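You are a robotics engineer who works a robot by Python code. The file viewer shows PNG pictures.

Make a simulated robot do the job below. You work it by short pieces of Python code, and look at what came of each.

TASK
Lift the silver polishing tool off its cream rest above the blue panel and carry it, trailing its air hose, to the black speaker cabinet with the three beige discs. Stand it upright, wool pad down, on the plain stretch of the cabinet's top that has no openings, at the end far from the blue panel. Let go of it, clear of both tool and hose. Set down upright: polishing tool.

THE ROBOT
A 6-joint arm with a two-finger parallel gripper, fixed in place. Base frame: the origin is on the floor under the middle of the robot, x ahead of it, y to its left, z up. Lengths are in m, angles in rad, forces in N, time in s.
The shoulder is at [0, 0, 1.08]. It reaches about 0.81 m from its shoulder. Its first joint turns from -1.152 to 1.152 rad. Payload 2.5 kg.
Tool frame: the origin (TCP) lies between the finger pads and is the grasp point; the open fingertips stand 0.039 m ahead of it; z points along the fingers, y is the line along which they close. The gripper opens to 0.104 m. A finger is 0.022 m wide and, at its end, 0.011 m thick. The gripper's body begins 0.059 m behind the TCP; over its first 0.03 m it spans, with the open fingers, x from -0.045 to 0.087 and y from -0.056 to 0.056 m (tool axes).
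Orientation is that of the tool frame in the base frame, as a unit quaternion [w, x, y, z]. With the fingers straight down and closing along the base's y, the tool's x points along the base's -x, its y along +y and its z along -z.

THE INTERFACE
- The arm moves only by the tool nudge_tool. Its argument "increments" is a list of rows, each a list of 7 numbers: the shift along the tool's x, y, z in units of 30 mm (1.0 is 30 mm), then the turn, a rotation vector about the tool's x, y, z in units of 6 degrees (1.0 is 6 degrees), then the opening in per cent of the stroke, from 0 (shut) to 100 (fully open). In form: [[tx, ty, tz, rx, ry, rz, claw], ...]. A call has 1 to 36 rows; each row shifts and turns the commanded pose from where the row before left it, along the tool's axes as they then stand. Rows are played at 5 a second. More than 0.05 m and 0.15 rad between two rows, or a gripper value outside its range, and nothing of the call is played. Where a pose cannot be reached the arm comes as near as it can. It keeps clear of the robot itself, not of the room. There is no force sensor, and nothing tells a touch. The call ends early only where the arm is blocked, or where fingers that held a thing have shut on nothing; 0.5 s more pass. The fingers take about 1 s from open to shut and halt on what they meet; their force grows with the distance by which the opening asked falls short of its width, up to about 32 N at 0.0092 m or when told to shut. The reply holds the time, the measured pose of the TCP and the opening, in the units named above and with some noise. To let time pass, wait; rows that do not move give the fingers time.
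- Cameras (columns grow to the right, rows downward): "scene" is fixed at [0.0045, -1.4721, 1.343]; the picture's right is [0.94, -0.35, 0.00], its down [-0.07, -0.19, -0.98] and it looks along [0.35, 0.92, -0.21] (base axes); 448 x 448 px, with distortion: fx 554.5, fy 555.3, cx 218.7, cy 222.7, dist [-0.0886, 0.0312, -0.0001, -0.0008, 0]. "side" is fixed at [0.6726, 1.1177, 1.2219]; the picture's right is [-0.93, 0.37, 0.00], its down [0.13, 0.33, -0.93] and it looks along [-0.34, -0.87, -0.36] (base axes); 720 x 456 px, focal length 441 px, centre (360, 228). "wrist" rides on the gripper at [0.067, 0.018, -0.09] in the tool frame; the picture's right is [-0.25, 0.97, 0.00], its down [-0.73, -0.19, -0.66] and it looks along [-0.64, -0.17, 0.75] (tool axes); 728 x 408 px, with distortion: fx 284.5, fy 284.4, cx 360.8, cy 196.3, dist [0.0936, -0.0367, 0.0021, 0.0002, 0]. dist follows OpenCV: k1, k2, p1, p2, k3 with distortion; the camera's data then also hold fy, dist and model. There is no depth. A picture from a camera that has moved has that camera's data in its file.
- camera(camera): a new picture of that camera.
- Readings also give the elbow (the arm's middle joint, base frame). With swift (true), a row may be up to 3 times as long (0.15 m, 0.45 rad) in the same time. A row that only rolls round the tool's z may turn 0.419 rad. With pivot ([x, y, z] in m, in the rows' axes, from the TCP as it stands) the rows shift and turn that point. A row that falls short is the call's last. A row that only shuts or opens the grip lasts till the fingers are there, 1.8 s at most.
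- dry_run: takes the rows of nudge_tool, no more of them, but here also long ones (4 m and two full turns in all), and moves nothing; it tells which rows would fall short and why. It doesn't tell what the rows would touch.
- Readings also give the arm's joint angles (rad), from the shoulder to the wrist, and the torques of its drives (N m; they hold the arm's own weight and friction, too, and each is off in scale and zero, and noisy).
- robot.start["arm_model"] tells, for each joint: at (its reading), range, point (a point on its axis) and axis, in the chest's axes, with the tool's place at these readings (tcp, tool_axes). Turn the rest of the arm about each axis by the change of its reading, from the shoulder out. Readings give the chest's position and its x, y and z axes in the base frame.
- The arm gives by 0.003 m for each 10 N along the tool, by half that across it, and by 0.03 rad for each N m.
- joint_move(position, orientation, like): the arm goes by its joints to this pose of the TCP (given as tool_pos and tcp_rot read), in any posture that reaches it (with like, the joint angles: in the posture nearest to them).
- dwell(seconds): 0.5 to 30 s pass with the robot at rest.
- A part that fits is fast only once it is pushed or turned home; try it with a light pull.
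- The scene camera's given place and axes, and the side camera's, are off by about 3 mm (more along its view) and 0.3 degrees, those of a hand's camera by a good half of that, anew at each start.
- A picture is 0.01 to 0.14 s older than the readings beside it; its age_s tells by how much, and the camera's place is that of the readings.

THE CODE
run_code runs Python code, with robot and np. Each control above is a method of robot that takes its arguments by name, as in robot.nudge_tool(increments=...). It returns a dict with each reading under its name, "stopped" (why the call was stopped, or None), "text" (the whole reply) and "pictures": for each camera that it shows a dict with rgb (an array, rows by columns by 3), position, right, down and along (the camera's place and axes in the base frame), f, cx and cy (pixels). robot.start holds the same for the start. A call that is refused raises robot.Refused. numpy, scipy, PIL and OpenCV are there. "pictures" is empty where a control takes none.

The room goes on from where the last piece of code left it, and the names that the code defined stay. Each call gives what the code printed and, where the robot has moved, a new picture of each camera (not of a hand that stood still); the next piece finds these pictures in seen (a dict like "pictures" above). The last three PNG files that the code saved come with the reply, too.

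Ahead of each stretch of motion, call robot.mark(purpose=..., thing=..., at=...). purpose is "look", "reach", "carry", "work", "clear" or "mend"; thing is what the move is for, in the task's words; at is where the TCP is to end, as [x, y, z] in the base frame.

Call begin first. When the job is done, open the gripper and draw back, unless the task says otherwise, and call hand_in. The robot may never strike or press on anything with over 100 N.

Request:
begin()

```text
The code runs in /workdir/runs/start0.
time_s: 0.0
tool_pos: [0.3461, -0.0834, 1.2388]
tcp_rot: [0.0, 0.0, 1.0, 0.0]
opening: 0.1039
joint angles: [0.236, 0.188, 0.0, 1.307, -0.672, 2.019, -0.908]
joint torques: [0.13, -6.41, 0.18, -4.72, -0.02, -0.01, 0.06]
elbow: [0.0839, -0.0212, 1.3978]
chest position: [0.0001, -0.0009, 1.0788]
chest axes: [[1.0, 0.0, 0.0], [0.0, 1.0, 0.0], [0.0, 0.0, 1.0]]
at 0 s; pictures: scene, wrist, side
```

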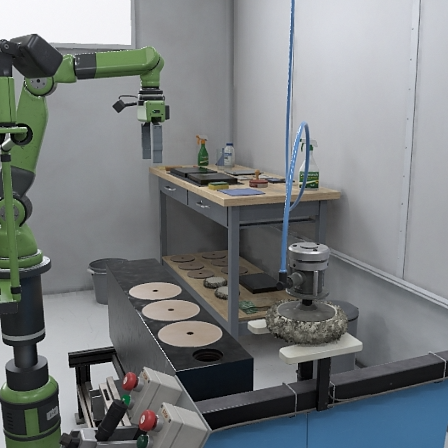

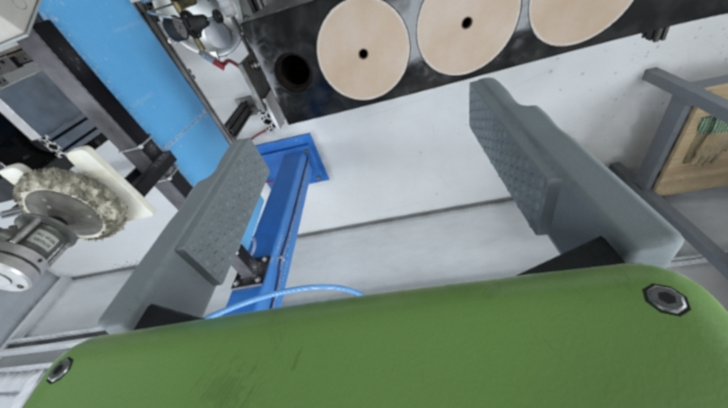

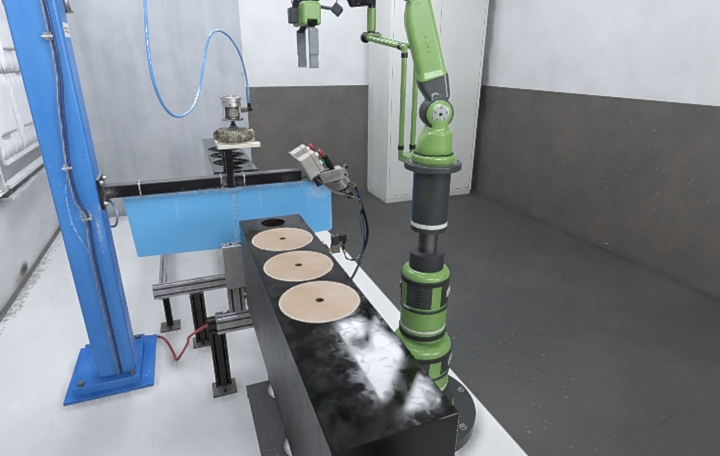

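```python
import cv2, json
from PIL import Image
s=robot.start
for k,v in s.items():
    if k not in('pictures',): print(k, v)
for c,p in s['pictures'].items():
    print(c,{k:v for k,v in p.items() if k!='rgb'})
def crop(p,x0,y0,x1,y1,sc,name,grid=10):
    im=p['rgb'] if isinstance(p,dict) else p
    im=cv2.resize(np.ascontiguousarray(im[y0:y1,x0:x1]),None,fx=sc,fy=sc,interpolation=cv2.INTER_CUBIC)
    im=np.ascontiguousarray(im)
    if grid:
        for x in range((x0//grid+1)*grid,x1,grid):
            X=int((x-x0+0.5)*sc); cv2.line(im,(X,0),(X,7),(255,0,0),1); cv2.putText(im,str(x),(X-12,18),0,0.36,(255,0,0),1)
        for y in range((y0//grid+1)*grid,y1,grid):
            Y=int((y-y0+0.5)*sc); cv2.line(im,(0,Y),(7,Y),(255,0,0),1); cv2.putText(im,str(y),(9,Y+4),0,0.36,(255,0,0),1)
    Image.fromarray(im).save(name)
P=s['pictures']
crop(P['scene'],240,220,380,380,7,'a.png')
crop(P['side'],195,75,280,165,11,'b.png')
crop(P['wrist'],0,130,170,310,6,'c.png')
```

```text
stopped None
text time_s: 0.0
tool_pos: [0.3461, -0.0834, 1.2388]
tcp_rot: [0.0, 0.0, 1.0, 0.0]
opening: 0.1039
joint angles: [0.236, 0.188, 0.0, 1.307, -0.672, 2.019, -0.908]
joint torques: [0.13, -6.41, 0.18, -4.72, -0.02, -0.01, 0.06]
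elbow: [0.0839, -0.0212, 1.3978]
chest position: [0.0001, -0.0009, 1.0788]
chest axes: [[1.0, 0.0, 0.0], [0.0, 1.0, 0.0], [0.0, 0.0, 1.0]]
time_s 0.0
tool_pos [0.3461, -0.0834, 1.2388]
tcp_rot [0.0, 0.0, 1.0, 0.0]
opening 0.1039
joint angles [0.236, 0.188, 0.0, 1.307, -0.672, 2.019, -0.908]
joint torques [0.13, -6.41, 0.18, -4.72, -0.02, -0.01, 0.06]
elbow [0.0839, -0.0212, 1.3978]
chest position [0.0001, -0.0009, 1.0788]
chest axes [[1.0, 0.0, 0.0], [0.0, 1.0, 0.0], [0.0, 0.0, 1.0]]
arm_model {'at': [0.23649, 0.18815, 0.0, 1.30743, -0.67143, 2.019, -0.90775], 'range': [[-1.11701, 1.11701], [-1.46608, 2.05949], [0.0, 0.0], [0.03491, 2.56563], [-2.86234, 2.86234], [-2.86234, 2.86234], [-3.00197, 3.00197]], 'point': [[0.0, 0.0, -0.115], [0.0, 0.0, 0.0], [0.018, -0.0043, 0.0973], [0.0861, -0.0208, 0.3191], [0.1679, -0.0405, 0.3528], [0.3459, -0.0833, 0.3666], [0.3459, -0.0833, 0.3026]], 'axis': [[0.0, 0.0, -1.0], [0.2343, 0.9722, 0.0], [0.0, 0.0, 0.0], [0.2343, 0.9722, 0.0], [0.9694, -0.2336, 0.0752], [0.6831, 0.5327, -0.4996], [0.0005, 0.0004, -1.0]], 'slides': [False, False, False, False, False, False, False], 'tcp': [0.346, -0.0833, 0.1581], 'tool_axes': [[-1.0, 0.0007, -0.0005], [0.0007, 1.0, 0.0004], [0.0005, 0.0004, -1.0]]}
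scene {'position': array([ 0.0045, -1.4721,  1.343 ]), 'right': array([ 0.9354, -0.3535,  0.    ]), 'down': array([-0.073 , -0.1932, -0.9784]), 'along': array([ 0.3459,  0.9153, -0.2065]), 'f': 554.5, 'cx': 218.7, 'cy': 222.7, 'fy': 555.3, 'dist': array([-0.0886,  0.0312, -0.0001, -0.0008,  0.    ]), 'model': 'radial', 'age_s': 0.125}
wrist {'position': array([ 0.2771, -0.066 ,  1.3274]), 'right': array([2.524e-01, 9.676e-01, 4.000e-04]), 'down': array([ 0.729 , -0.1904,  0.6575]), 'along': array([ 0.6363, -0.1656, -0.7534]), 'f': 284.5, 'cx': 360.8, 'cy': 196.3, 'fy': 284.4, 'dist': array([ 0.0936, -0.0367,  0.0021,  0.0002,  0.    ]), 'model': 'radial', 'age_s': 0.121}
side {'position': array([0.6726, 1.1177, 1.2219]), 'right': array([-0.9308,  0.3655,  0.    ]), 'down': array([ 0.1309,  0.3334, -0.9337]), 'along': array([-0.3413, -0.8691, -0.3582]), 'f': 441.3, 'cx': 360.0, 'cy': 228.0, 'age_s': 0.124}
at 0 s; pictures: a.png, b.png, c.png
```

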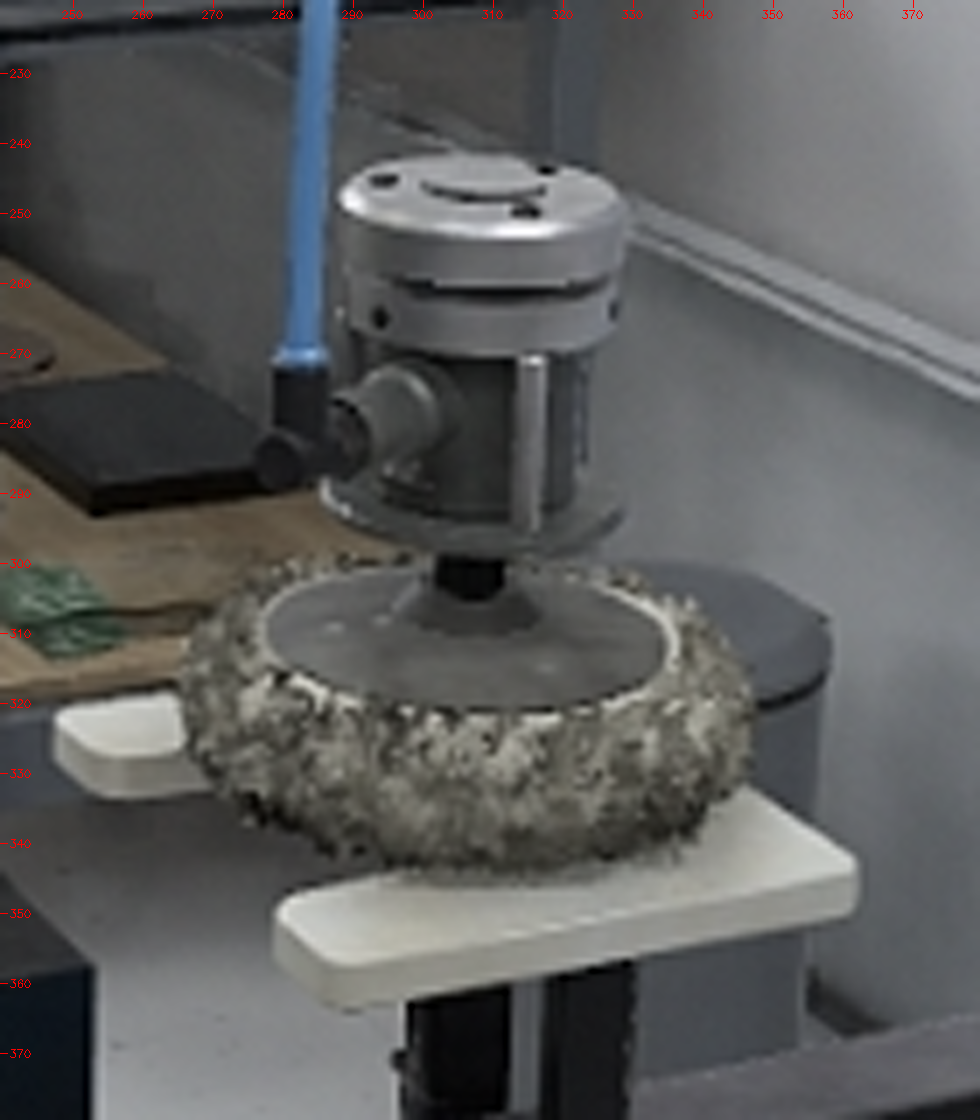

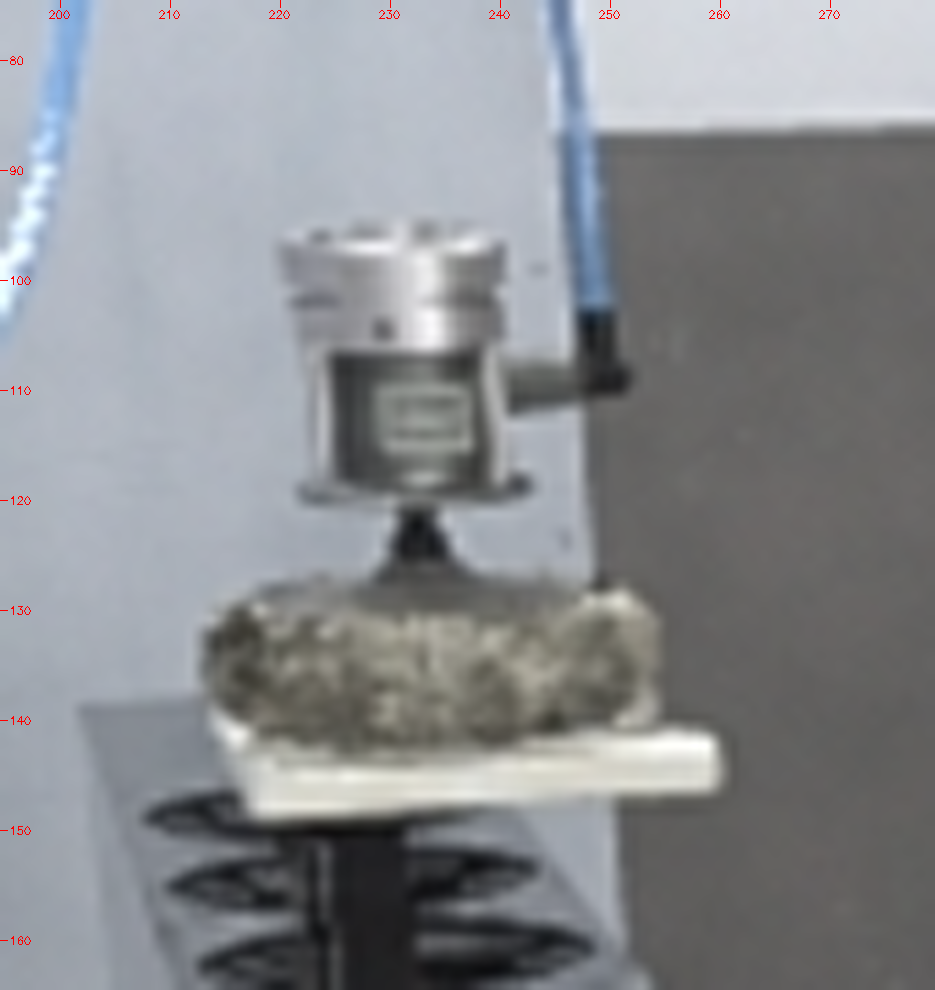

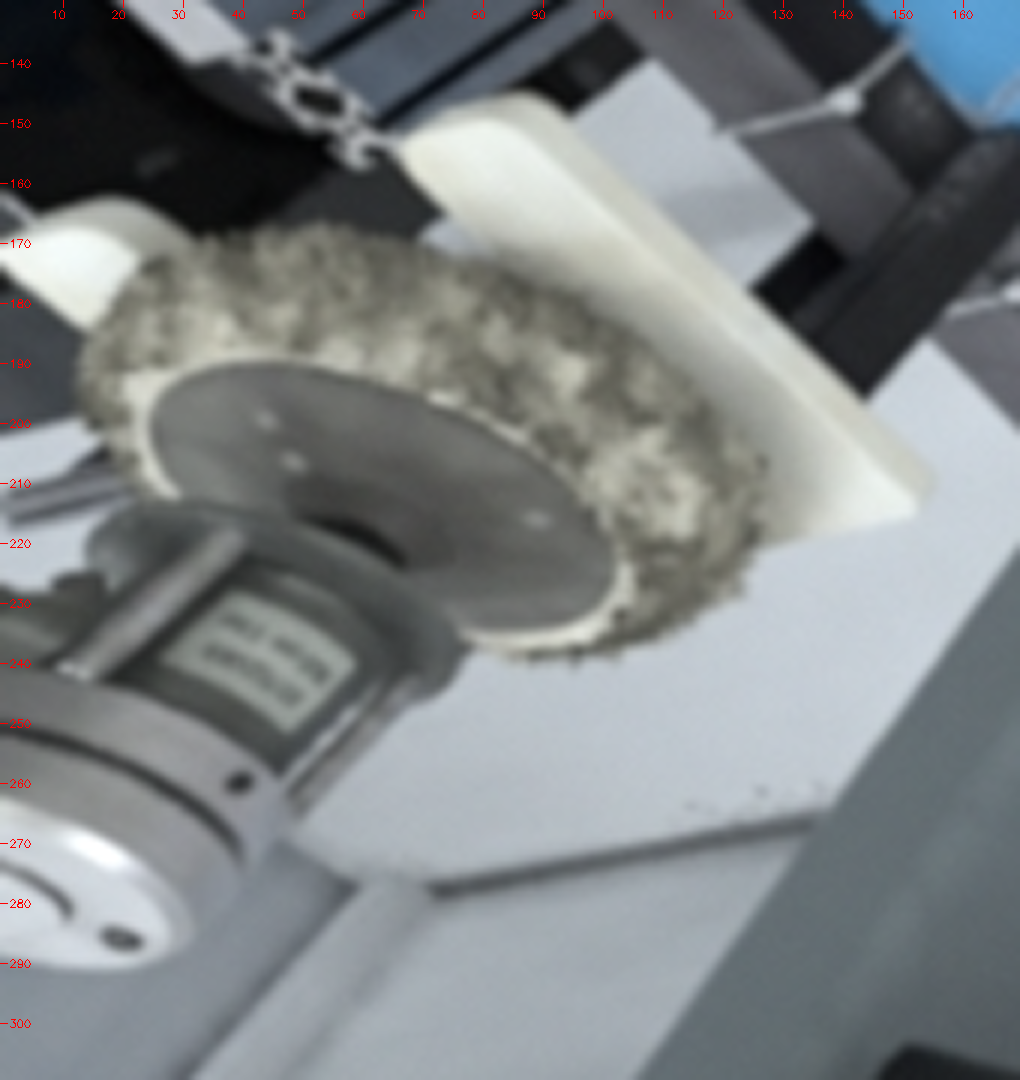

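```python
from scipy.spatial.transform import Rotation as Rot
np.set_printoptions(precision=4,suppress=True)
def KD(p):
    K=np.array([[p['f'],0,p['cx']],[0,p.get('fy',p['f']),p['cy']],[0,0,1.]])
    return K,np.array(p.get('dist',np.zeros(5)),float)
def Rc(p): return np.array([p['right'],p['down'],p['along']],float)
def ray(p,uv):
    K,D=KD(p)
    n=cv2.undistortPointsIter(np.array([[uv]],float),K,D,None,None,(3,100,1e-9))[0,0]
    d=Rc(p).T@np.array([n[0],n[1],1]); return np.array(p['position'],float),d/np.linalg.norm(d)
def proj(p,X):
    K,D=KD(p); X=np.atleast_2d(np.array(X,float))
    c=(X-p['position'])@Rc(p).T
    return cv2.projectPoints(c,np.zeros(3),np.zeros(3),K,D)[0][:,0]
def tri(*obs):
    A=np.zeros((3,3));b=np.zeros(3)
    for p,uv in obs:
        o,d=ray(p,uv);M=np.eye(3)-np.outer(d,d);A+=M;b+=M@o
    X=np.linalg.solve(A,b)
    return X,[np.round(proj(p,X)[0]-uv,1) for p,uv in obs]
def onz(p,uv,z):
    o,d=ray(p,uv);return o+d*(z-o[2])/d[2]
sc,sd,wr=P['scene'],P['side'],P['wrist']
print('top',tri((sc,(308.7,246.5)),(sd,(230,96.3))))
print('neck',tri((sc,(306.5,302)),(sd,(232.7,123))))
print('disc',tri((sc,(306.3,310.5)),(sd,(233.3,128.5)),(wr,(61,212))))
print('elbow',tri((sc,(282.5,271)),(sd,(248.5,102.5))))
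crop(sc,80,230,280,420,5,'a.png')
crop(sd,220,200,480,456,4,'b.png')
crop(wr,230,0,728,150,2,'c.png',20)
```

```text
top (array([ 0.5013, -0.6196,  1.0935]), [array([-0., -0.]), array([ 0., -0.])])
neck (array([ 0.4976, -0.6304,  0.9939]), [array([ 1.4, -1.3]), array([0.8, 0.6])])
disc (array([ 0.4934, -0.6328,  0.9736]), [array([-0.2,  1.4]), array([1.8, 0.4]), array([1.7, 4.8])])
elbow (array([ 0.4313, -0.6554,  1.0657]), [array([ 0.4, -0.4]), array([0.2, 0.2])])
at 0 s; pictures: a.png, b.png, c.png
```

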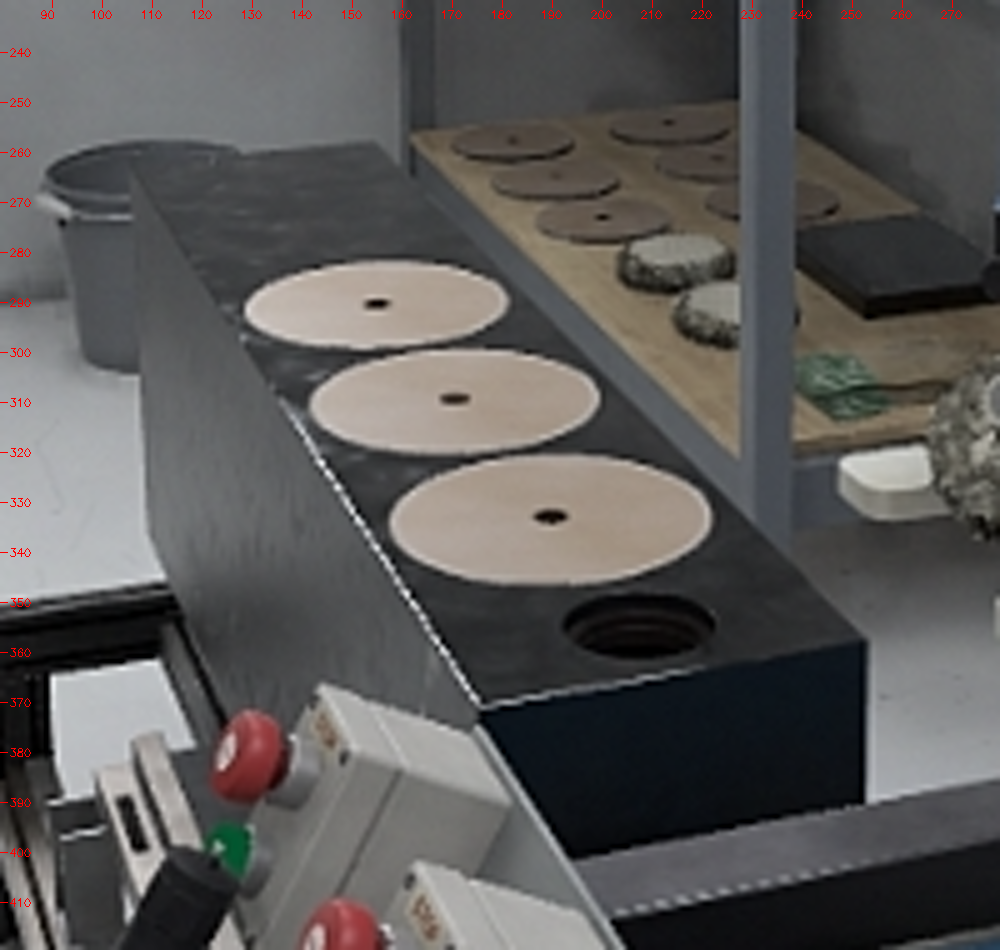

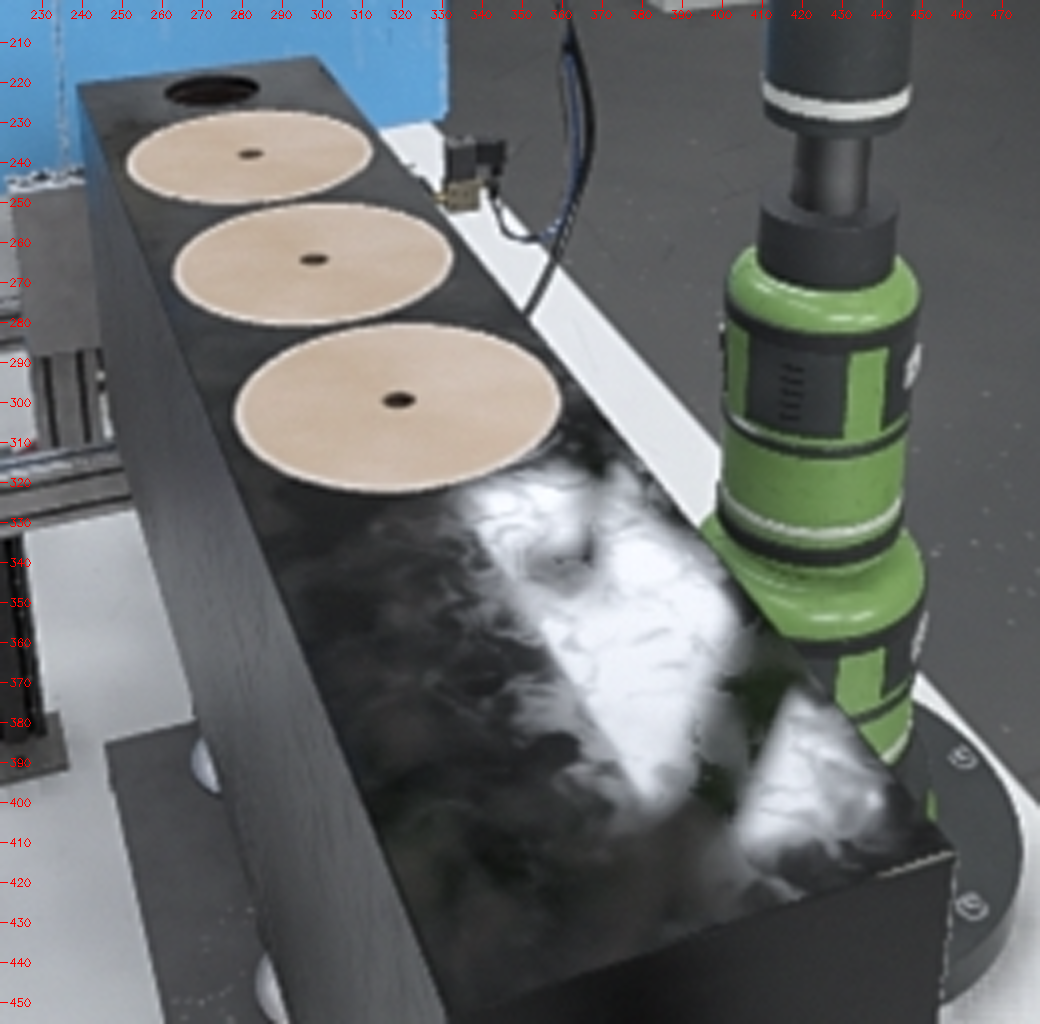

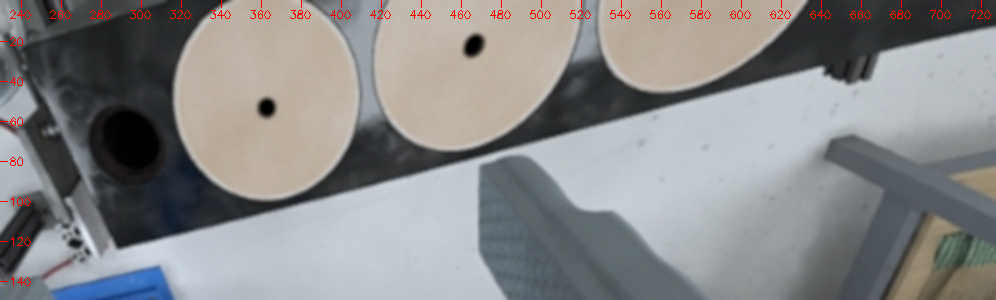

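```python
print('d1',tri((sc,(189.6,332.7)),(sd,(282,237.8)),(wr,(362.8,53.3))))
print('d2',tri((sc,(170.4,309.2)),(sd,(297.9,264.3)),(wr,(466.5,22.2))))
print('d1',tri((sc,(189.6,332.7)),(sd,(282,237.8))))
print('d2',tri((sc,(170.4,309.2)),(sd,(297.9,264.3))))
print('d3',tri((sc,(154.8,290.2)),(sd,(319.1,299.4))))
print('c near,-y',tri((sc,(175.6,371.3)),(sd,(299,213.6))))
print('c far,-y',tri((sc,(252.6,357.6)),(sd,(238.7,220.8)),(wr,(288,123))))
print('c near,+y',tri((sc,(105.5,262)),(sd,(458.3,412.5))))
for z in(0.73,0.74,0.75):
    print(z,[onz(sd,u,z) for u in[(458.3,412.5),(332,455),(299,213.6),(238.7,220.8),(328,321.5)]], onz(sc,(154.5,258),z))
crop(sd,100,0,400,200,3,'a.png',20)
crop(sc,200,0,400,300,3,'b.png',20)
crop(sc,0,0,220,260,4,'c.png',20)
```

```text
d1 (array([ 0.4378, -0.101 ,  0.7251]), [array([0.5, 1.2]), array([ 2. , -0.8]), array([1.3, 2.9])])
d2 (array([0.4377, 0.0917, 0.7246]), [array([0.5, 1.4]), array([ 2.1, -1.2]), array([1.3, 2.9])])
d1 (array([ 0.4421, -0.0934,  0.7257]), [array([ 1.1, -0.2]), array([1.1, 0.1])])
d2 (array([0.442 , 0.1006, 0.7259]), [array([ 1.1, -0.1]), array([1.3, 0. ])])
d3 (array([0.4415, 0.2923, 0.7264]), [array([ 1.1, -0. ]), array([ 1.7, -0.1])])
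c near,-y (array([ 0.3404, -0.2976,  0.7231]), [array([ 0.9, -0.1]), array([0.7, 0. ])])
c far,-y (array([ 0.5381, -0.3028,  0.7232]), [array([0.3, 1.5]), array([ 2.1, -0.5]), array([1.7, 3. ])])
c near,+y (array([0.3404, 0.6895, 0.728 ]), [array([1.3, 0.4]), array([ 3.4, -1.4])])
0.73 [array([0.348 , 0.6917, 0.73  ]), array([0.5465, 0.6948, 0.73  ]), array([ 0.347 , -0.2789,  0.73  ]), array([ 0.547 , -0.2807,  0.73  ]), array([0.4549, 0.3879, 0.73  ])] [0.5355 0.6808 0.73  ]
0.74 [array([0.3546, 0.7003, 0.74  ]), array([0.5491, 0.7034, 0.74  ]), array([ 0.3537, -0.2505,  0.74  ]), array([ 0.5495, -0.2523,  0.74  ]), array([0.4593, 0.4027, 0.74  ])] [0.5268 0.6457 0.74  ]
0.75 [array([0.3612, 0.709 , 0.75  ]), array([0.5516, 0.712 , 0.75  ]), array([ 0.3603, -0.2221,  0.75  ]), array([ 0.5521, -0.2238,  0.75  ]), array([0.4638, 0.4176, 0.75  ])] [0.5182 0.6105 0.75  ]
at 0 s; pictures: a.png, b.png, c.png
```

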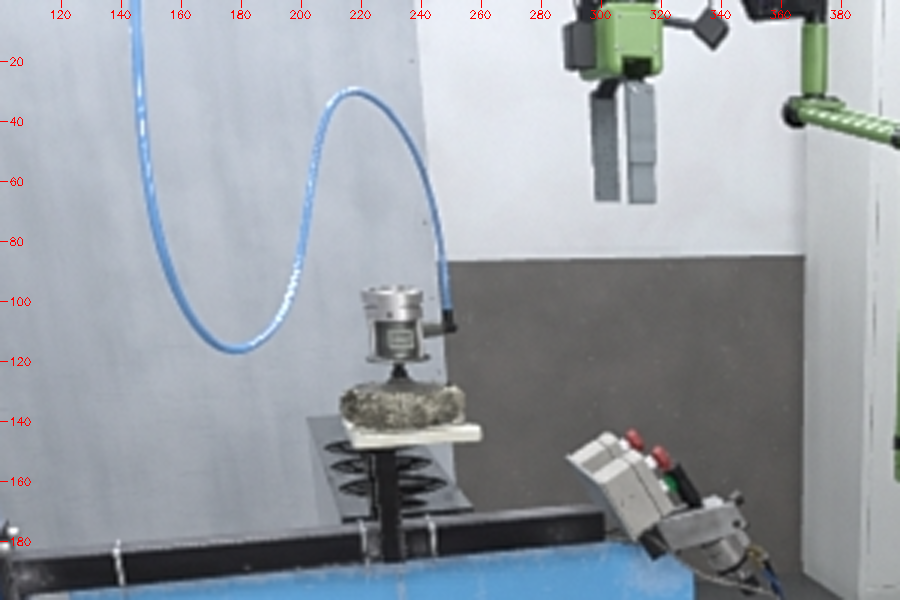

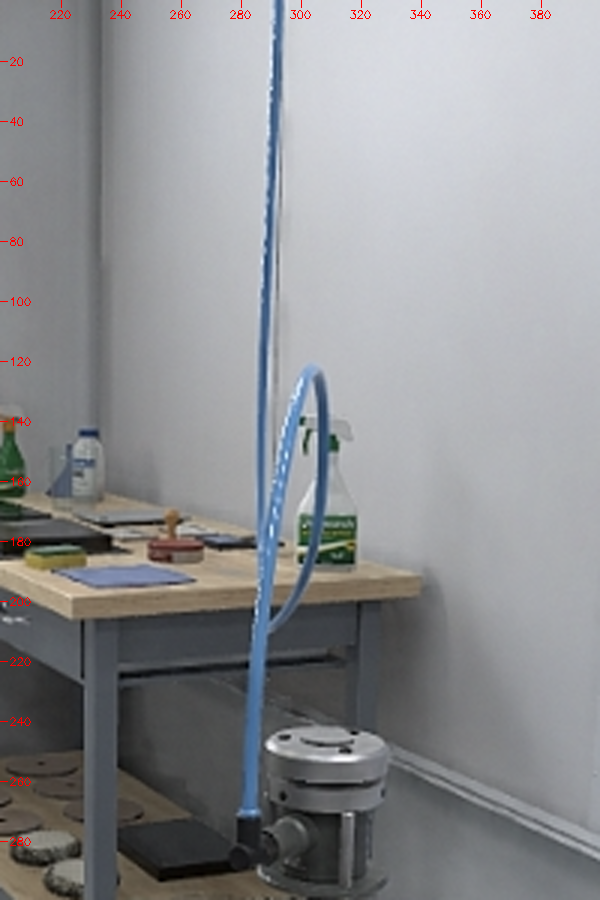

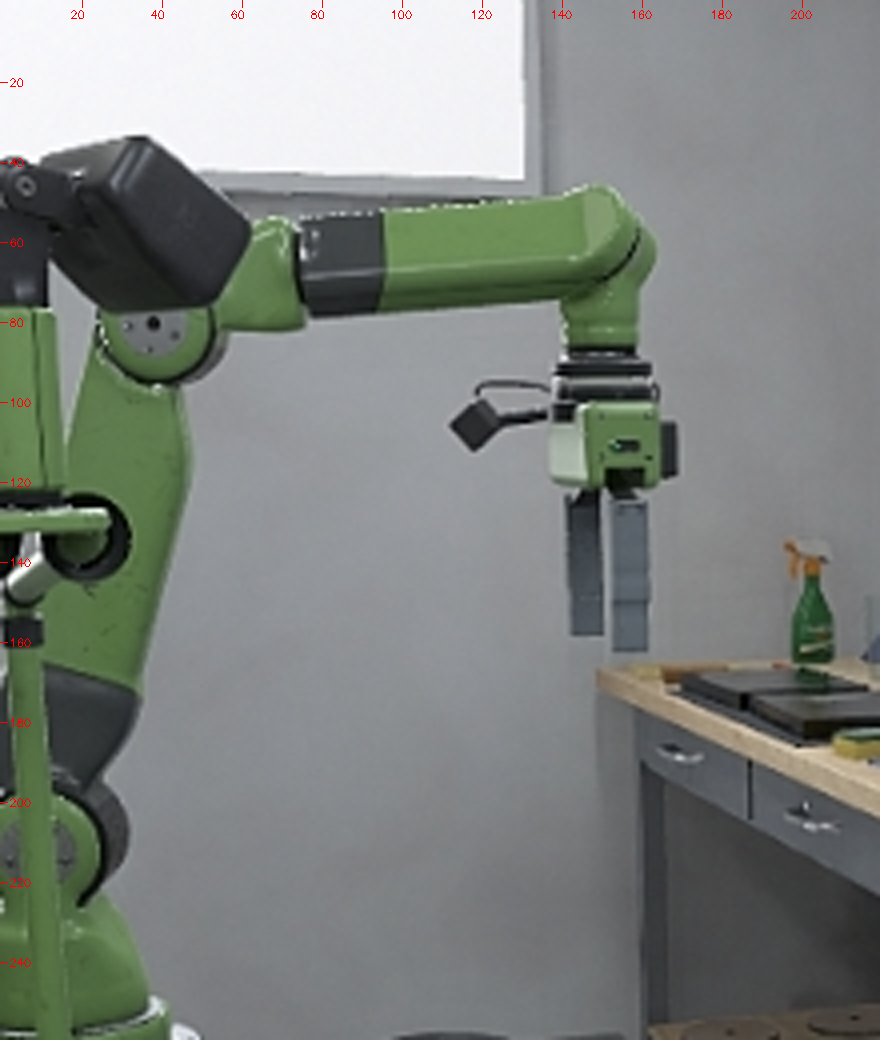

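```python
print('hose apex',tri((sc,(304,123)),(sd,(218,30))))
print('hose low',tri((sc,(289,209)),(sd,(178,116))))
for u,v in [((145,0),(290,60)),((149,55),(287,130)),((203,65),(306,165)),((241,55),(292,165))]:
    # search along scene
    print(u,tri((sc,v),(sd,u)))
am=s['arm_model']; CH=np.array([0,0,1.08])
at=np.array(am['at']);PT=np.array(am['point']);AX=np.array(am['axis']);RG=np.array(am['range'])
def fk(q,full=False):
    R=np.eye(3);t=np.zeros(3);pts=[]
    for i in range(7):
        pts.append(R@PT[i]+t+CH)
        if i==2: continue
        Ri=Rot.from_rotvec(AX[i]/np.linalg.norm(AX[i])*(q[i]-at[i])).as_matrix()
        t=t+R@(PT[i]-Ri@PT[i]);R=R@Ri
    p=R@np.array(am['tcp'])+t+CH;M=R@np.array(am['tool_axes']).T
    return (p,M,np.array(pts)) if full else (p,M)
from scipy.optimize import least_squares
idx=[0,1,3,4,5,6]
def ik(p,M,q0):
    def f(x):
        q=np.zeros(7);q[idx]=x;a,B=fk(q)
        return np.r_[a-p,0.2*Rot.from_matrix(B@M.T).as_rotvec()]
    r=least_squares(f,np.clip(np.array(q0)[idx],RG[idx,0]+1e-3,RG[idx,1]-1e-3),bounds=(RG[idx,0],RG[idx,1]))
    q=np.zeros(7);q[idx]=r.x;return q,np.linalg.norm(r.fun)
def ori(yaw,pitch=0,up=True):
    z=np.array([np.cos(yaw)*np.cos(pitch),np.sin(yaw)*np.cos(pitch),-np.sin(pitch)])
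    y=np.array([np.sin(yaw),-np.cos(yaw),0])*(1 if up else -1)
    return np.c_[np.cross(y,z),y,z]
def allik(p,M,n=25):
    rng=np.random.default_rng(0);out=[]
    for i in range(n):
        q,e=ik(p,M,rng.uniform(RG[:,0],RG[:,1]))
        if e<1e-3 and not any(np.abs(q-o).max()<0.05 for o in out): out.append(q)
    return out
for up in(True,False):
    for nm,p,yaw in[('pre',[0.43,-0.54,1.075],-0.897),('grasp',[0.499,-0.625,1.075],-0.897),('place',[0.44,0.54,0.865],0.887)]:
        print(up,nm);[print('   ',q) for q in allik(np.array(p),ori(yaw,0,up))]
```

```text
hose apex (array([ 0.5254, -0.5463,  1.3114]), [array([-0. ,  0.3]), array([ 0. , -0.2])])
hose low (array([ 0.6838, -0.1978,  1.0775]), [array([-0., -0.]), array([0., 0.])])
(145, 0) (array([ 0.7029, -0.1863,  1.4067]), [array([ 6.5, 20.8]), array([  4.2, -24. ])])
(149, 55) (array([ 0.7282, -0.0886,  1.2539]), [array([-0.7,  8.7]), array([ -2.6, -11.2])])
(203, 65) (array([ 0.5938, -0.4344,  1.2116]), [array([-1. ,  3.8]), array([-1. , -2.8])])
(241, 55) (array([ 0.4467, -0.6462,  1.2402]), [array([-0.9,  3.4]), array([-0.6, -1.7])])
True pre
    [ 0.899   0.9255  0.      1.4794  0.2562 -0.9736 -2.881 ]
True grasp
True place
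    [-0.887   1.4688  0.      1.1572  0.3433 -1.2409 -2.7983]
    [-0.8872  1.4688  0.      1.1568  2.7988  1.2402 -0.3432]
False pre
    [ 0.8987  0.9257  0.      1.4794  0.2565 -0.9738  0.2605]
False grasp
    [ 0.8969  1.3214  0.      0.5732  0.0947 -0.3745  0.0944]
False place
    [-0.8874  1.469   0.      1.1566  2.7991  1.2402  2.7982]
    [-0.8873  1.4689  0.      1.157   0.3436 -1.2409  0.3431]
at 0 s; pictures: none, as the robot has not moved
```

```python
def avg(cam,n=6):
    ps=[robot.camera(camera=cam) for i in range(n)]
    qs=[r['pictures'][cam] for r in ps]
    p=dict(qs[-1]);p['rgb']=np.mean([q['rgb'] for q in qs],0).round().astype(np.uint8)
    for k in('position','right','down','along'): p[k]=np.mean([q[k] for q in qs],0)
    if cam=='wrist': print([q['position'] for q in qs], ps[-1]['text'])
    return p
sc0,sd0,wr0=avg('scene'),avg('side'),avg('wrist')
crop(sc0,240,220,380,380,7,'a.png')
crop(sd0,195,75,280,165,11,'b.png')
crop(wr0,0,0,728,408,2,'c.png',20)
```

```text
[array([ 0.2771, -0.066 ,  1.3274]), array([ 0.2771, -0.066 ,  1.3274]), array([ 0.2771, -0.066 ,  1.3274]), array([ 0.2771, -0.066 ,  1.3274]), array([ 0.2771, -0.066 ,  1.3274]), array([ 0.2771, -0.066 ,  1.3274])] taken
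at 0 s; pictures: a.png, b.png, c.png
```

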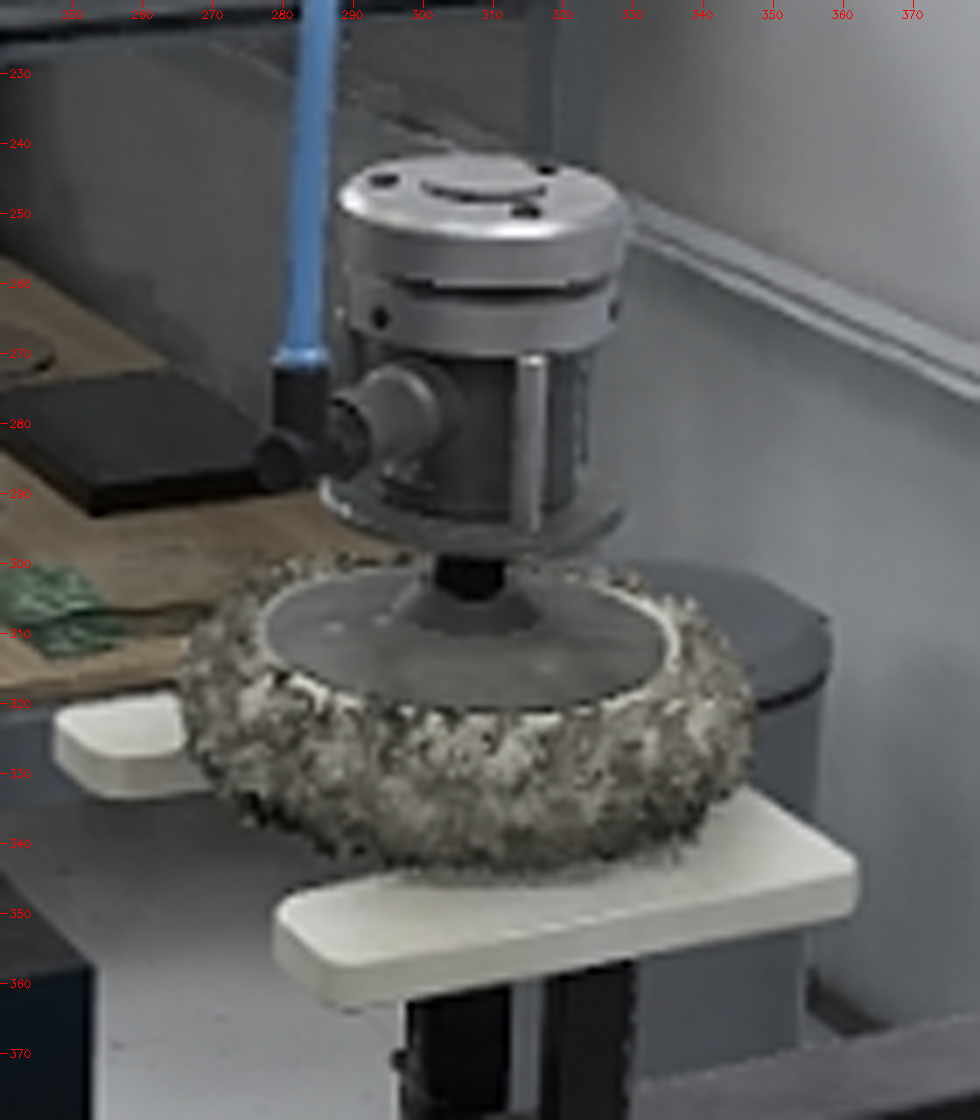

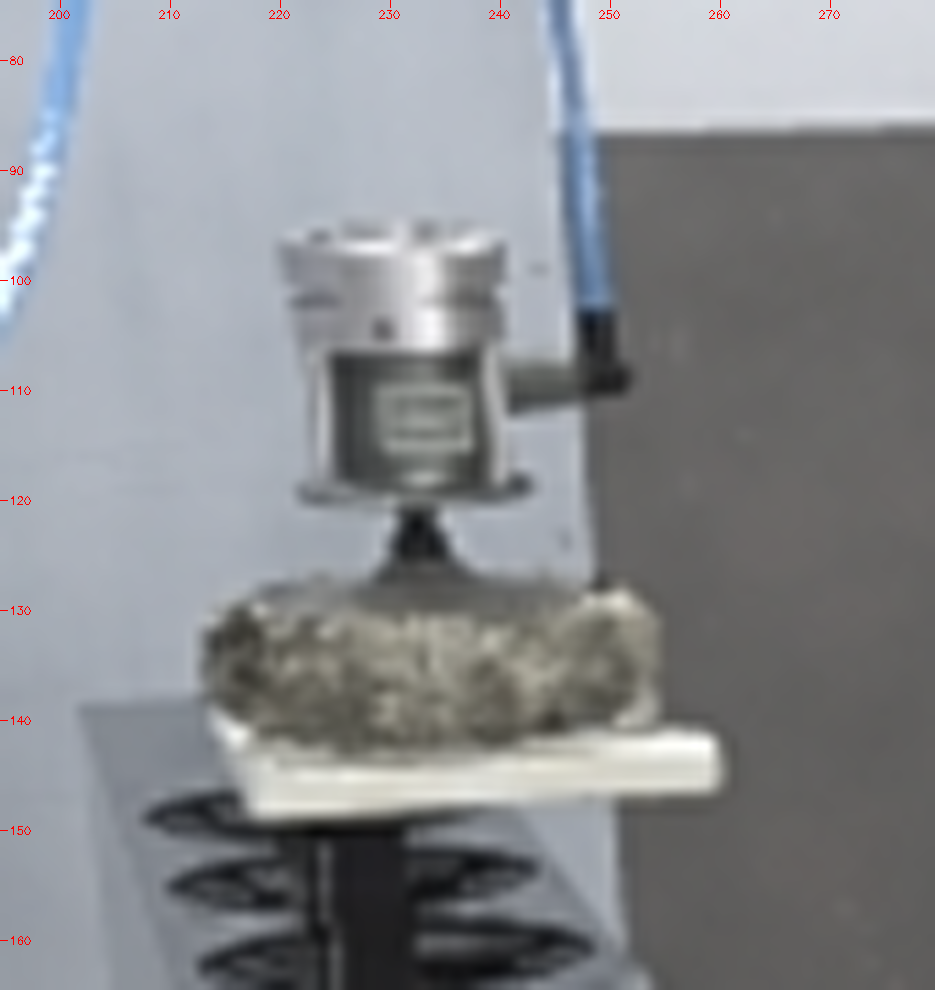

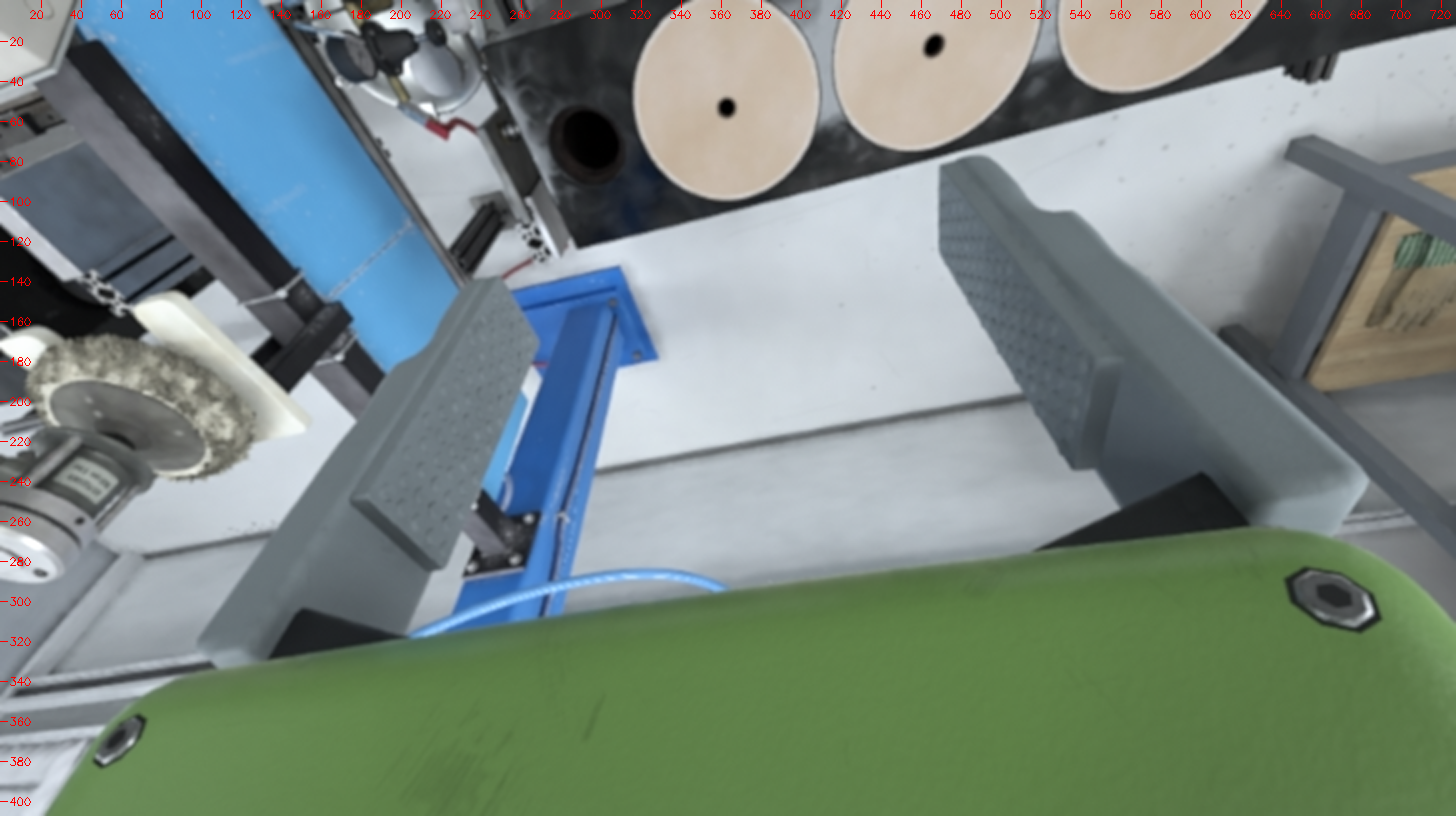

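```python
def Rq(q): return Rot.from_quat([q[1],q[2],q[3],q[0]]).as_matrix()
def qR(M): x=Rot.from_matrix(M).as_quat(); return [float(x[3]),*map(float,x[:3])]
T0=np.array(s['tool_pos']);R0=Rq(s['tcp_rot'])
def toolplane(uv,ax,val):
    o,d=ray(wr0,uv);o=R0.T@(o-T0);d=R0.T@d
    return o+d*(val-o[ax])/d[ax]
for uv in[(470,83),(470,125),(548,183),(535,233)]: print('+y',toolplane(uv,1,0.052))
for uv in[(250,139),(269,171),(180,247),(221,284)]: print('-y',toolplane(uv,1,-0.052))
for uv in[(470,83),(495,79),(517,104),(537,106),(683,240)]: print('+y outer',toolplane(uv,0,0.011))
C=np.array([0.499,-0.626])
def atrad(p,uv,r,C=C):
    o,d=ray(p,uv);h=np.linalg.norm(d[:2]);t=((C-o[:2])@d[:2]/h-r)/h;return o+d*t
print('head L,R',atrad(sc0,(287.8,249),0),atrad(sc0,(329.3,250),0))
for n,uv,r in[('top front',(308,252.5),.036),('groove',(308,260.5),.037),('head bottom',(307.5,270),.036),('flange',(307,298),.038),('disc front',(306,321),.053),('pad bottom',(306,345),.055)]: print(n,atrad(sc0,uv,r))
print('pad L,R',atrad(sc0,(265,319),0),atrad(sc0,(347.5,322),0))
print('rest corner',tri((wr0,(152,214.5)),(sd0,(216.5,144))))
print('rest corner2',tri((wr0,(84,149.5)),(sd0,(258.5,141.5)),(sc0,(248.5,321))))
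print('estop',tri((sc0,(131,381)),(sd0,(320,152))))
for dy in(-10,-7,-4,0,4,7,10):
    yaw=-0.897+np.radians(dy);M=ori(yaw)
    print(dy,[ik(np.r_[C,z]-M[:,2]*b,M,[.9,1.2,0,.7,0,-.5,-2.8]) for b,z in((0.13,1.075),(0.005,1.075),(0.005,1.12))])
```

```text
+y [0.0121 0.052  0.04  ]
+y [-0.0083  0.052   0.0398]
+y [ 0.0116  0.052  -0.0297]
+y [-0.0097  0.052  -0.0284]
-y [ 0.0141 -0.052   0.0344]
-y [-0.0054 -0.052   0.0344]
-y [ 0.016  -0.052  -0.0326]
-y [-0.0053 -0.052  -0.0323]
+y outer [0.011  0.0527 0.0425]
+y outer [0.011  0.0622 0.0399]
+y outer [0.011  0.0615 0.0145]
+y outer [0.011  0.0661 0.0099]
+y outer [ 0.011   0.0657 -0.0507]
head L,R [ 0.4649 -0.6078  1.0894] [ 0.5291 -0.6451  1.0906]
top front [ 0.4791 -0.6561  1.0936]
groove [ 0.479  -0.6572  1.0794]
head bottom [ 0.4793 -0.6562  1.0619]
flange [ 0.4791 -0.6584  1.0109]
disc front [ 0.4714 -0.6713  0.9735]
pad bottom [ 0.4719 -0.6739  0.929 ]
pad L,R [ 0.4295 -0.5924  0.954 ] [ 0.5604 -0.6685  0.9573]
rest corner (array([ 0.5661, -0.5539,  0.9295]), [array([-0.1,  4. ]), array([1.8, 1.4])])
rest corner2 (array([ 0.4168, -0.5448,  0.933 ]), [array([1.3, 4.7]), array([1.8, 0.7]), array([-0.1,  0.4])])
estop (array([ 0.1752, -0.587 ,  0.8713]), [array([ 0.5, -0. ]), array([ 0.2, -0. ])])
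-10 [(array([ 0.7906,  0.9056,  0.    ,  1.5632,  0.6088, -1.1083, -3.002 ]), np.float64(0.010748837059155842)), (array([ 0.9016,  1.2668,  0.    ,  0.7189,  0.1724, -0.5073, -3.002 ]), np.float64(0.033816683389860665)), (array([ 0.9079,  1.2064,  0.    ,  0.672 ,  0.0865, -0.3706, -3.002 ]), np.float64(0.035413893353462324))]
-7 [(array([ 0.8148,  0.8922,  0.    ,  1.5686,  0.5355, -1.0664, -3.002 ]), np.float64(0.0028384070864071443)), (array([ 0.9025,  1.2756,  0.    ,  0.6895,  0.1356, -0.4724, -3.002 ]), np.float64(0.02426595259902053)), (array([ 0.9068,  1.2142,  0.    ,  0.6483,  0.0601, -0.3452, -3.002 ]), np.float64(0.025494414956272537))]
-4 [(array([ 0.8475,  0.8844,  0.    ,  1.5785,  0.4348, -1.0499, -2.9553]), np.float64(2.106613292731705e-10)), (array([ 0.9025,  1.2832,  0.    ,  0.6654,  0.1052, -0.4452, -3.002 ]), np.float64(0.01460177522057284)), (array([ 0.9052,  1.2197,  0.    ,  0.6322,  0.04  , -0.3287, -3.002 ]), np.float64(0.015524003444862145))]
0 [(array([ 0.8985,  0.8814,  0.    ,  1.5857,  0.2795, -1.0482, -2.8589]), np.float64(4.033962340232844e-10)), (array([ 0.9015,  1.2906,  0.    ,  0.6424,  0.0728, -0.42  , -3.002 ]), np.float64(0.0015918823647717492)), (array([ 0.9028,  1.2236,  0.    ,  0.6208,  0.02  , -0.3172, -3.002 ]), np.float64(0.002186902307993472))]
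4 [(array([ 0.9495,  0.8846,  0.    ,  1.578 ,  0.1253, -1.0499, -2.7614]), np.float64(7.058590392097825e-10)), (array([ 0.9236,  1.2961,  0.    ,  0.6295, -0.164 , -0.4249, -2.7799]), np.float64(1.7994761817611376e-12)), (array([ 0.9236,  1.229 ,  0.    ,  0.6087, -0.269 , -0.3276, -2.7205]), np.float64(1.8148780873704417e-11))]
7 [(array([ 0.9871,  0.891 ,  0.    ,  1.5625,  0.0111, -1.0537, -2.6869]), np.float64(7.431615822697173e-09)), (array([ 0.9424,  1.3064,  0.    ,  0.6066, -0.3559, -0.4392, -2.5923]), np.float64(6.810904339605913e-09)), (array([ 0.9424,  1.2399,  0.    ,  0.5846, -0.5048, -0.3505, -2.4815]), np.float64(4.816164142647313e-13))]
10 [(array([ 1.0237,  0.9009,  0.    ,  1.5385, -0.1014, -1.0599, -2.6106]), np.float64(2.8578341728539605e-10)), (array([ 0.961 ,  1.3233,  0.    ,  0.5688, -0.5396, -0.4603, -2.4075]), np.float64(1.2426694057499702e-10)), (array([ 0.961 ,  1.2581,  0.    ,  0.5447, -0.7168, -0.3831, -2.2592]), np.float64(7.060313892500761e-09))]
at 0 s; pictures: none, as the robot has not moved
```

```python
hose=np.array([[0.431,-0.655,1.066],[0.447,-0.645,1.24],[0.48,-0.6,1.30],[0.525,-0.546,1.311],[0.57,-0.48,1.28],[0.594,-0.434,1.21],[0.64,-0.32,1.11],[0.684,-0.198,1.078],[0.72,-0.1,1.25],[0.73,-0.08,1.8]])
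hose=np.vstack([np.linspace(a,b,12) for a,b in zip(hose[:-1],hose[1:])])
YAW=-0.897+np.radians(4);MG=ori(YAW)
pre=np.r_[C,1.08]-MG[:,2]*0.125
qpre,e=ik(pre,MG,[.9,1.2,0,.7,0,-.5,-2.8]);print(pre,qpre,e)
for t in np.linspace(0,1,13):
    p,M=fk(at+(qpre-at)*t)
    tips=[p+M@np.array([0,y,0.039]) for y in(-.063,.063)]
    print(round(t,2),p,M[:,2],'hose',round(min(np.linalg.norm(hose-x,axis=1).min() for x in tips),3),'tool',round(min(np.linalg.norm(x-np.r_[C,1.08]) for x in tips),3))
```

```text
[ 0.4144 -0.534   1.08  ] [ 0.9482  0.8847  0.      1.552   0.1142 -1.019  -2.7667] 1.754465323843992e-10
0.0 [ 0.346  -0.0833  1.2381] [ 0.0005  0.0004 -1.    ] hose 0.351 tool 0.517
0.08 [ 0.3774 -0.1279  1.2128] [ 0.0801 -0.086  -0.9931] hose 0.285 tool 0.457
0.17 [ 0.4068 -0.172   1.1893] [ 0.1687 -0.164  -0.9719] hose 0.223 tool 0.405
0.25 [ 0.4332 -0.2156  1.1678] [ 0.2624 -0.2355 -0.9358] hose 0.169 tool 0.362
0.33 [ 0.4557 -0.2586  1.1486] [ 0.3566 -0.3026 -0.8839] hose 0.124 tool 0.325
0.42 [ 0.4732 -0.3008  1.1322] [ 0.4466 -0.3675 -0.8157] hose 0.09 tool 0.294
0.5 [ 0.485  -0.3422  1.1184] [ 0.5279 -0.4315 -0.7316] hose 0.071 tool 0.266
0.58 [ 0.4903 -0.3823  1.1074] [ 0.596  -0.4949 -0.6323] hose 0.07 tool 0.227
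0.67 [ 0.4885 -0.4204  1.0989] [ 0.6478 -0.5568 -0.5199] hose 0.082 tool 0.176
0.75 [ 0.4795 -0.4556  1.0925] [ 0.6811 -0.6153 -0.3969] hose 0.103 tool 0.131
0.83 [ 0.4637 -0.4871  1.0876] [ 0.6957 -0.667  -0.2667] hose 0.108 tool 0.097
0.92 [ 0.4416 -0.5135  1.0837] [ 0.6931 -0.7085 -0.133 ] hose 0.073 tool 0.088
1.0 [ 0.4144 -0.534   1.08  ] [ 0.6769 -0.736   0.    ] hose 0.062 tool 0.107
at 0 s; pictures: none, as the robot has not moved
```

```python
dm=min(np.linalg.norm(hose-(lambda p,M:p+M@np.array(v))(*fk(at+(qpre-at)*t)),axis=1).min() for t in np.linspace(0,1,25) for v in([.09,.056,-.06],[.09,-.056,-.06]))
print(dm); assert dm>0.05
robot.mark(purpose='reach',thing='polishing tool',at=[float(x) for x in pre])
r=robot.joint_move(position=[float(x) for x in pre],orientation=qR(MG),like=[float(x) for x in qpre])
print(r['text'])
```

```text
0.11609002451259542
time_s: 4.5
tool_pos: [0.4143, -0.5345, 1.0804]
tcp_rot: [0.283, 0.647, -0.282, 0.649]
opening: 0.1039
joint angles: [0.949, 0.888, 0.0, 1.55, 0.108, -1.026, -2.761]
joint torques: [-0.09, -11.79, 0.2, -4.93, 0.1, -0.95, 0.05]
elbow: [0.1549, -0.2221, 1.268]
chest position: [0.0001, -0.0009, 1.0788]
chest axes: [[1.0, 0.0, 0.0], [0.0, 1.0, 0.0], [0.0, 0.0, 1.0]]
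at 4 s; pictures: scene, wrist, side
```

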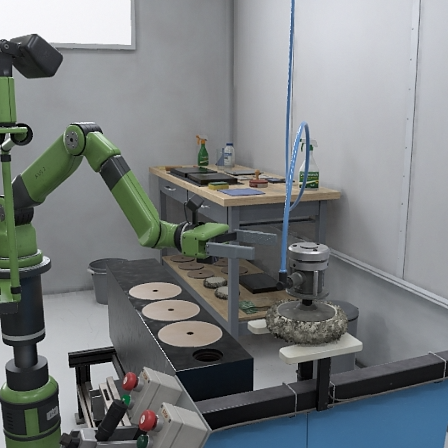

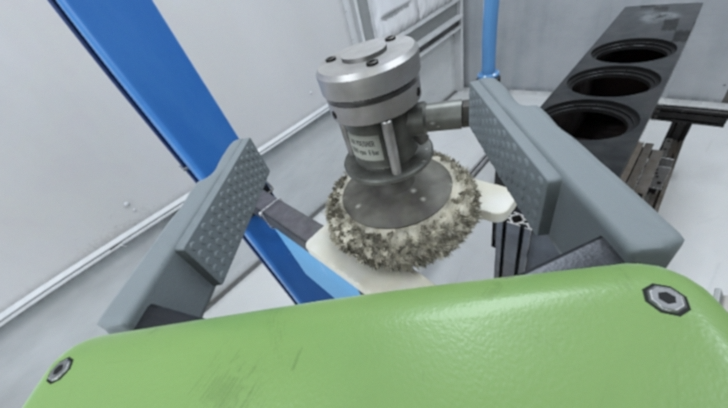

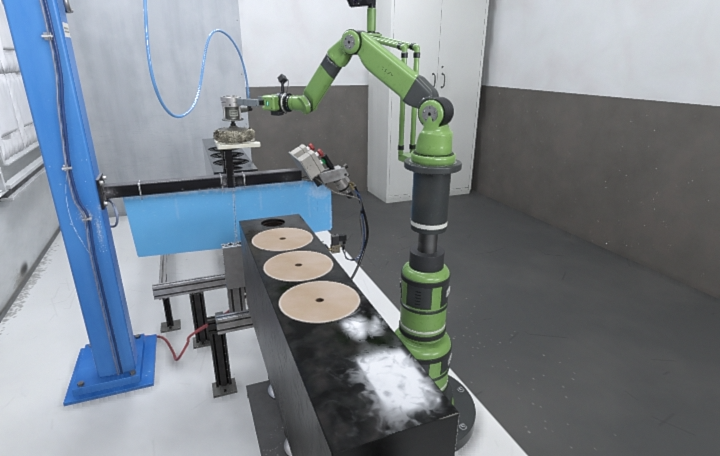

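```python
S1=dict(seen);w1=S1['wrist'];print({k:v for k,v in w1.items() if k!='rgb'})
T1=np.array(r['tool_pos']);R1=Rq(r['tcp_rot']);print(R1.T@(w1['position']-T1),Rc(w1)@R1, Rc(wr0)@R0)
crop(w1,300,20,530,290,4,'a.png')
crop(S1['scene'],190,210,340,310,7,'b.png')
crop(S1['side'],210,70,320,150,9,'c.png')
```

```text
{'position': array([ 0.3392, -0.4797,  1.1467]), 'right': array([-0.7085, -0.6582, -0.2546]), 'down': array([-0.3034,  0.6098, -0.7322]), 'along': array([ 0.6372, -0.4416, -0.6317]), 'f': 284.5, 'cx': 360.8, 'cy': 196.3, 'fy': 284.4, 'dist': array([ 0.0936, -0.0367,  0.0021,  0.0002,  0.    ]), 'model': 'radial', 'age_s': 0.126}
[ 0.0666  0.0177 -0.0911] [[-0.2548  0.967  -0.0008]
 [-0.7301 -0.1929 -0.6556]
 [-0.6341 -0.1664  0.7552]] [[-0.2524  0.9676 -0.0004]
 [-0.729  -0.1904 -0.6575]
 [-0.6363 -0.1656  0.7534]]
at 4 s; pictures: a.png, b.png, c.png
```

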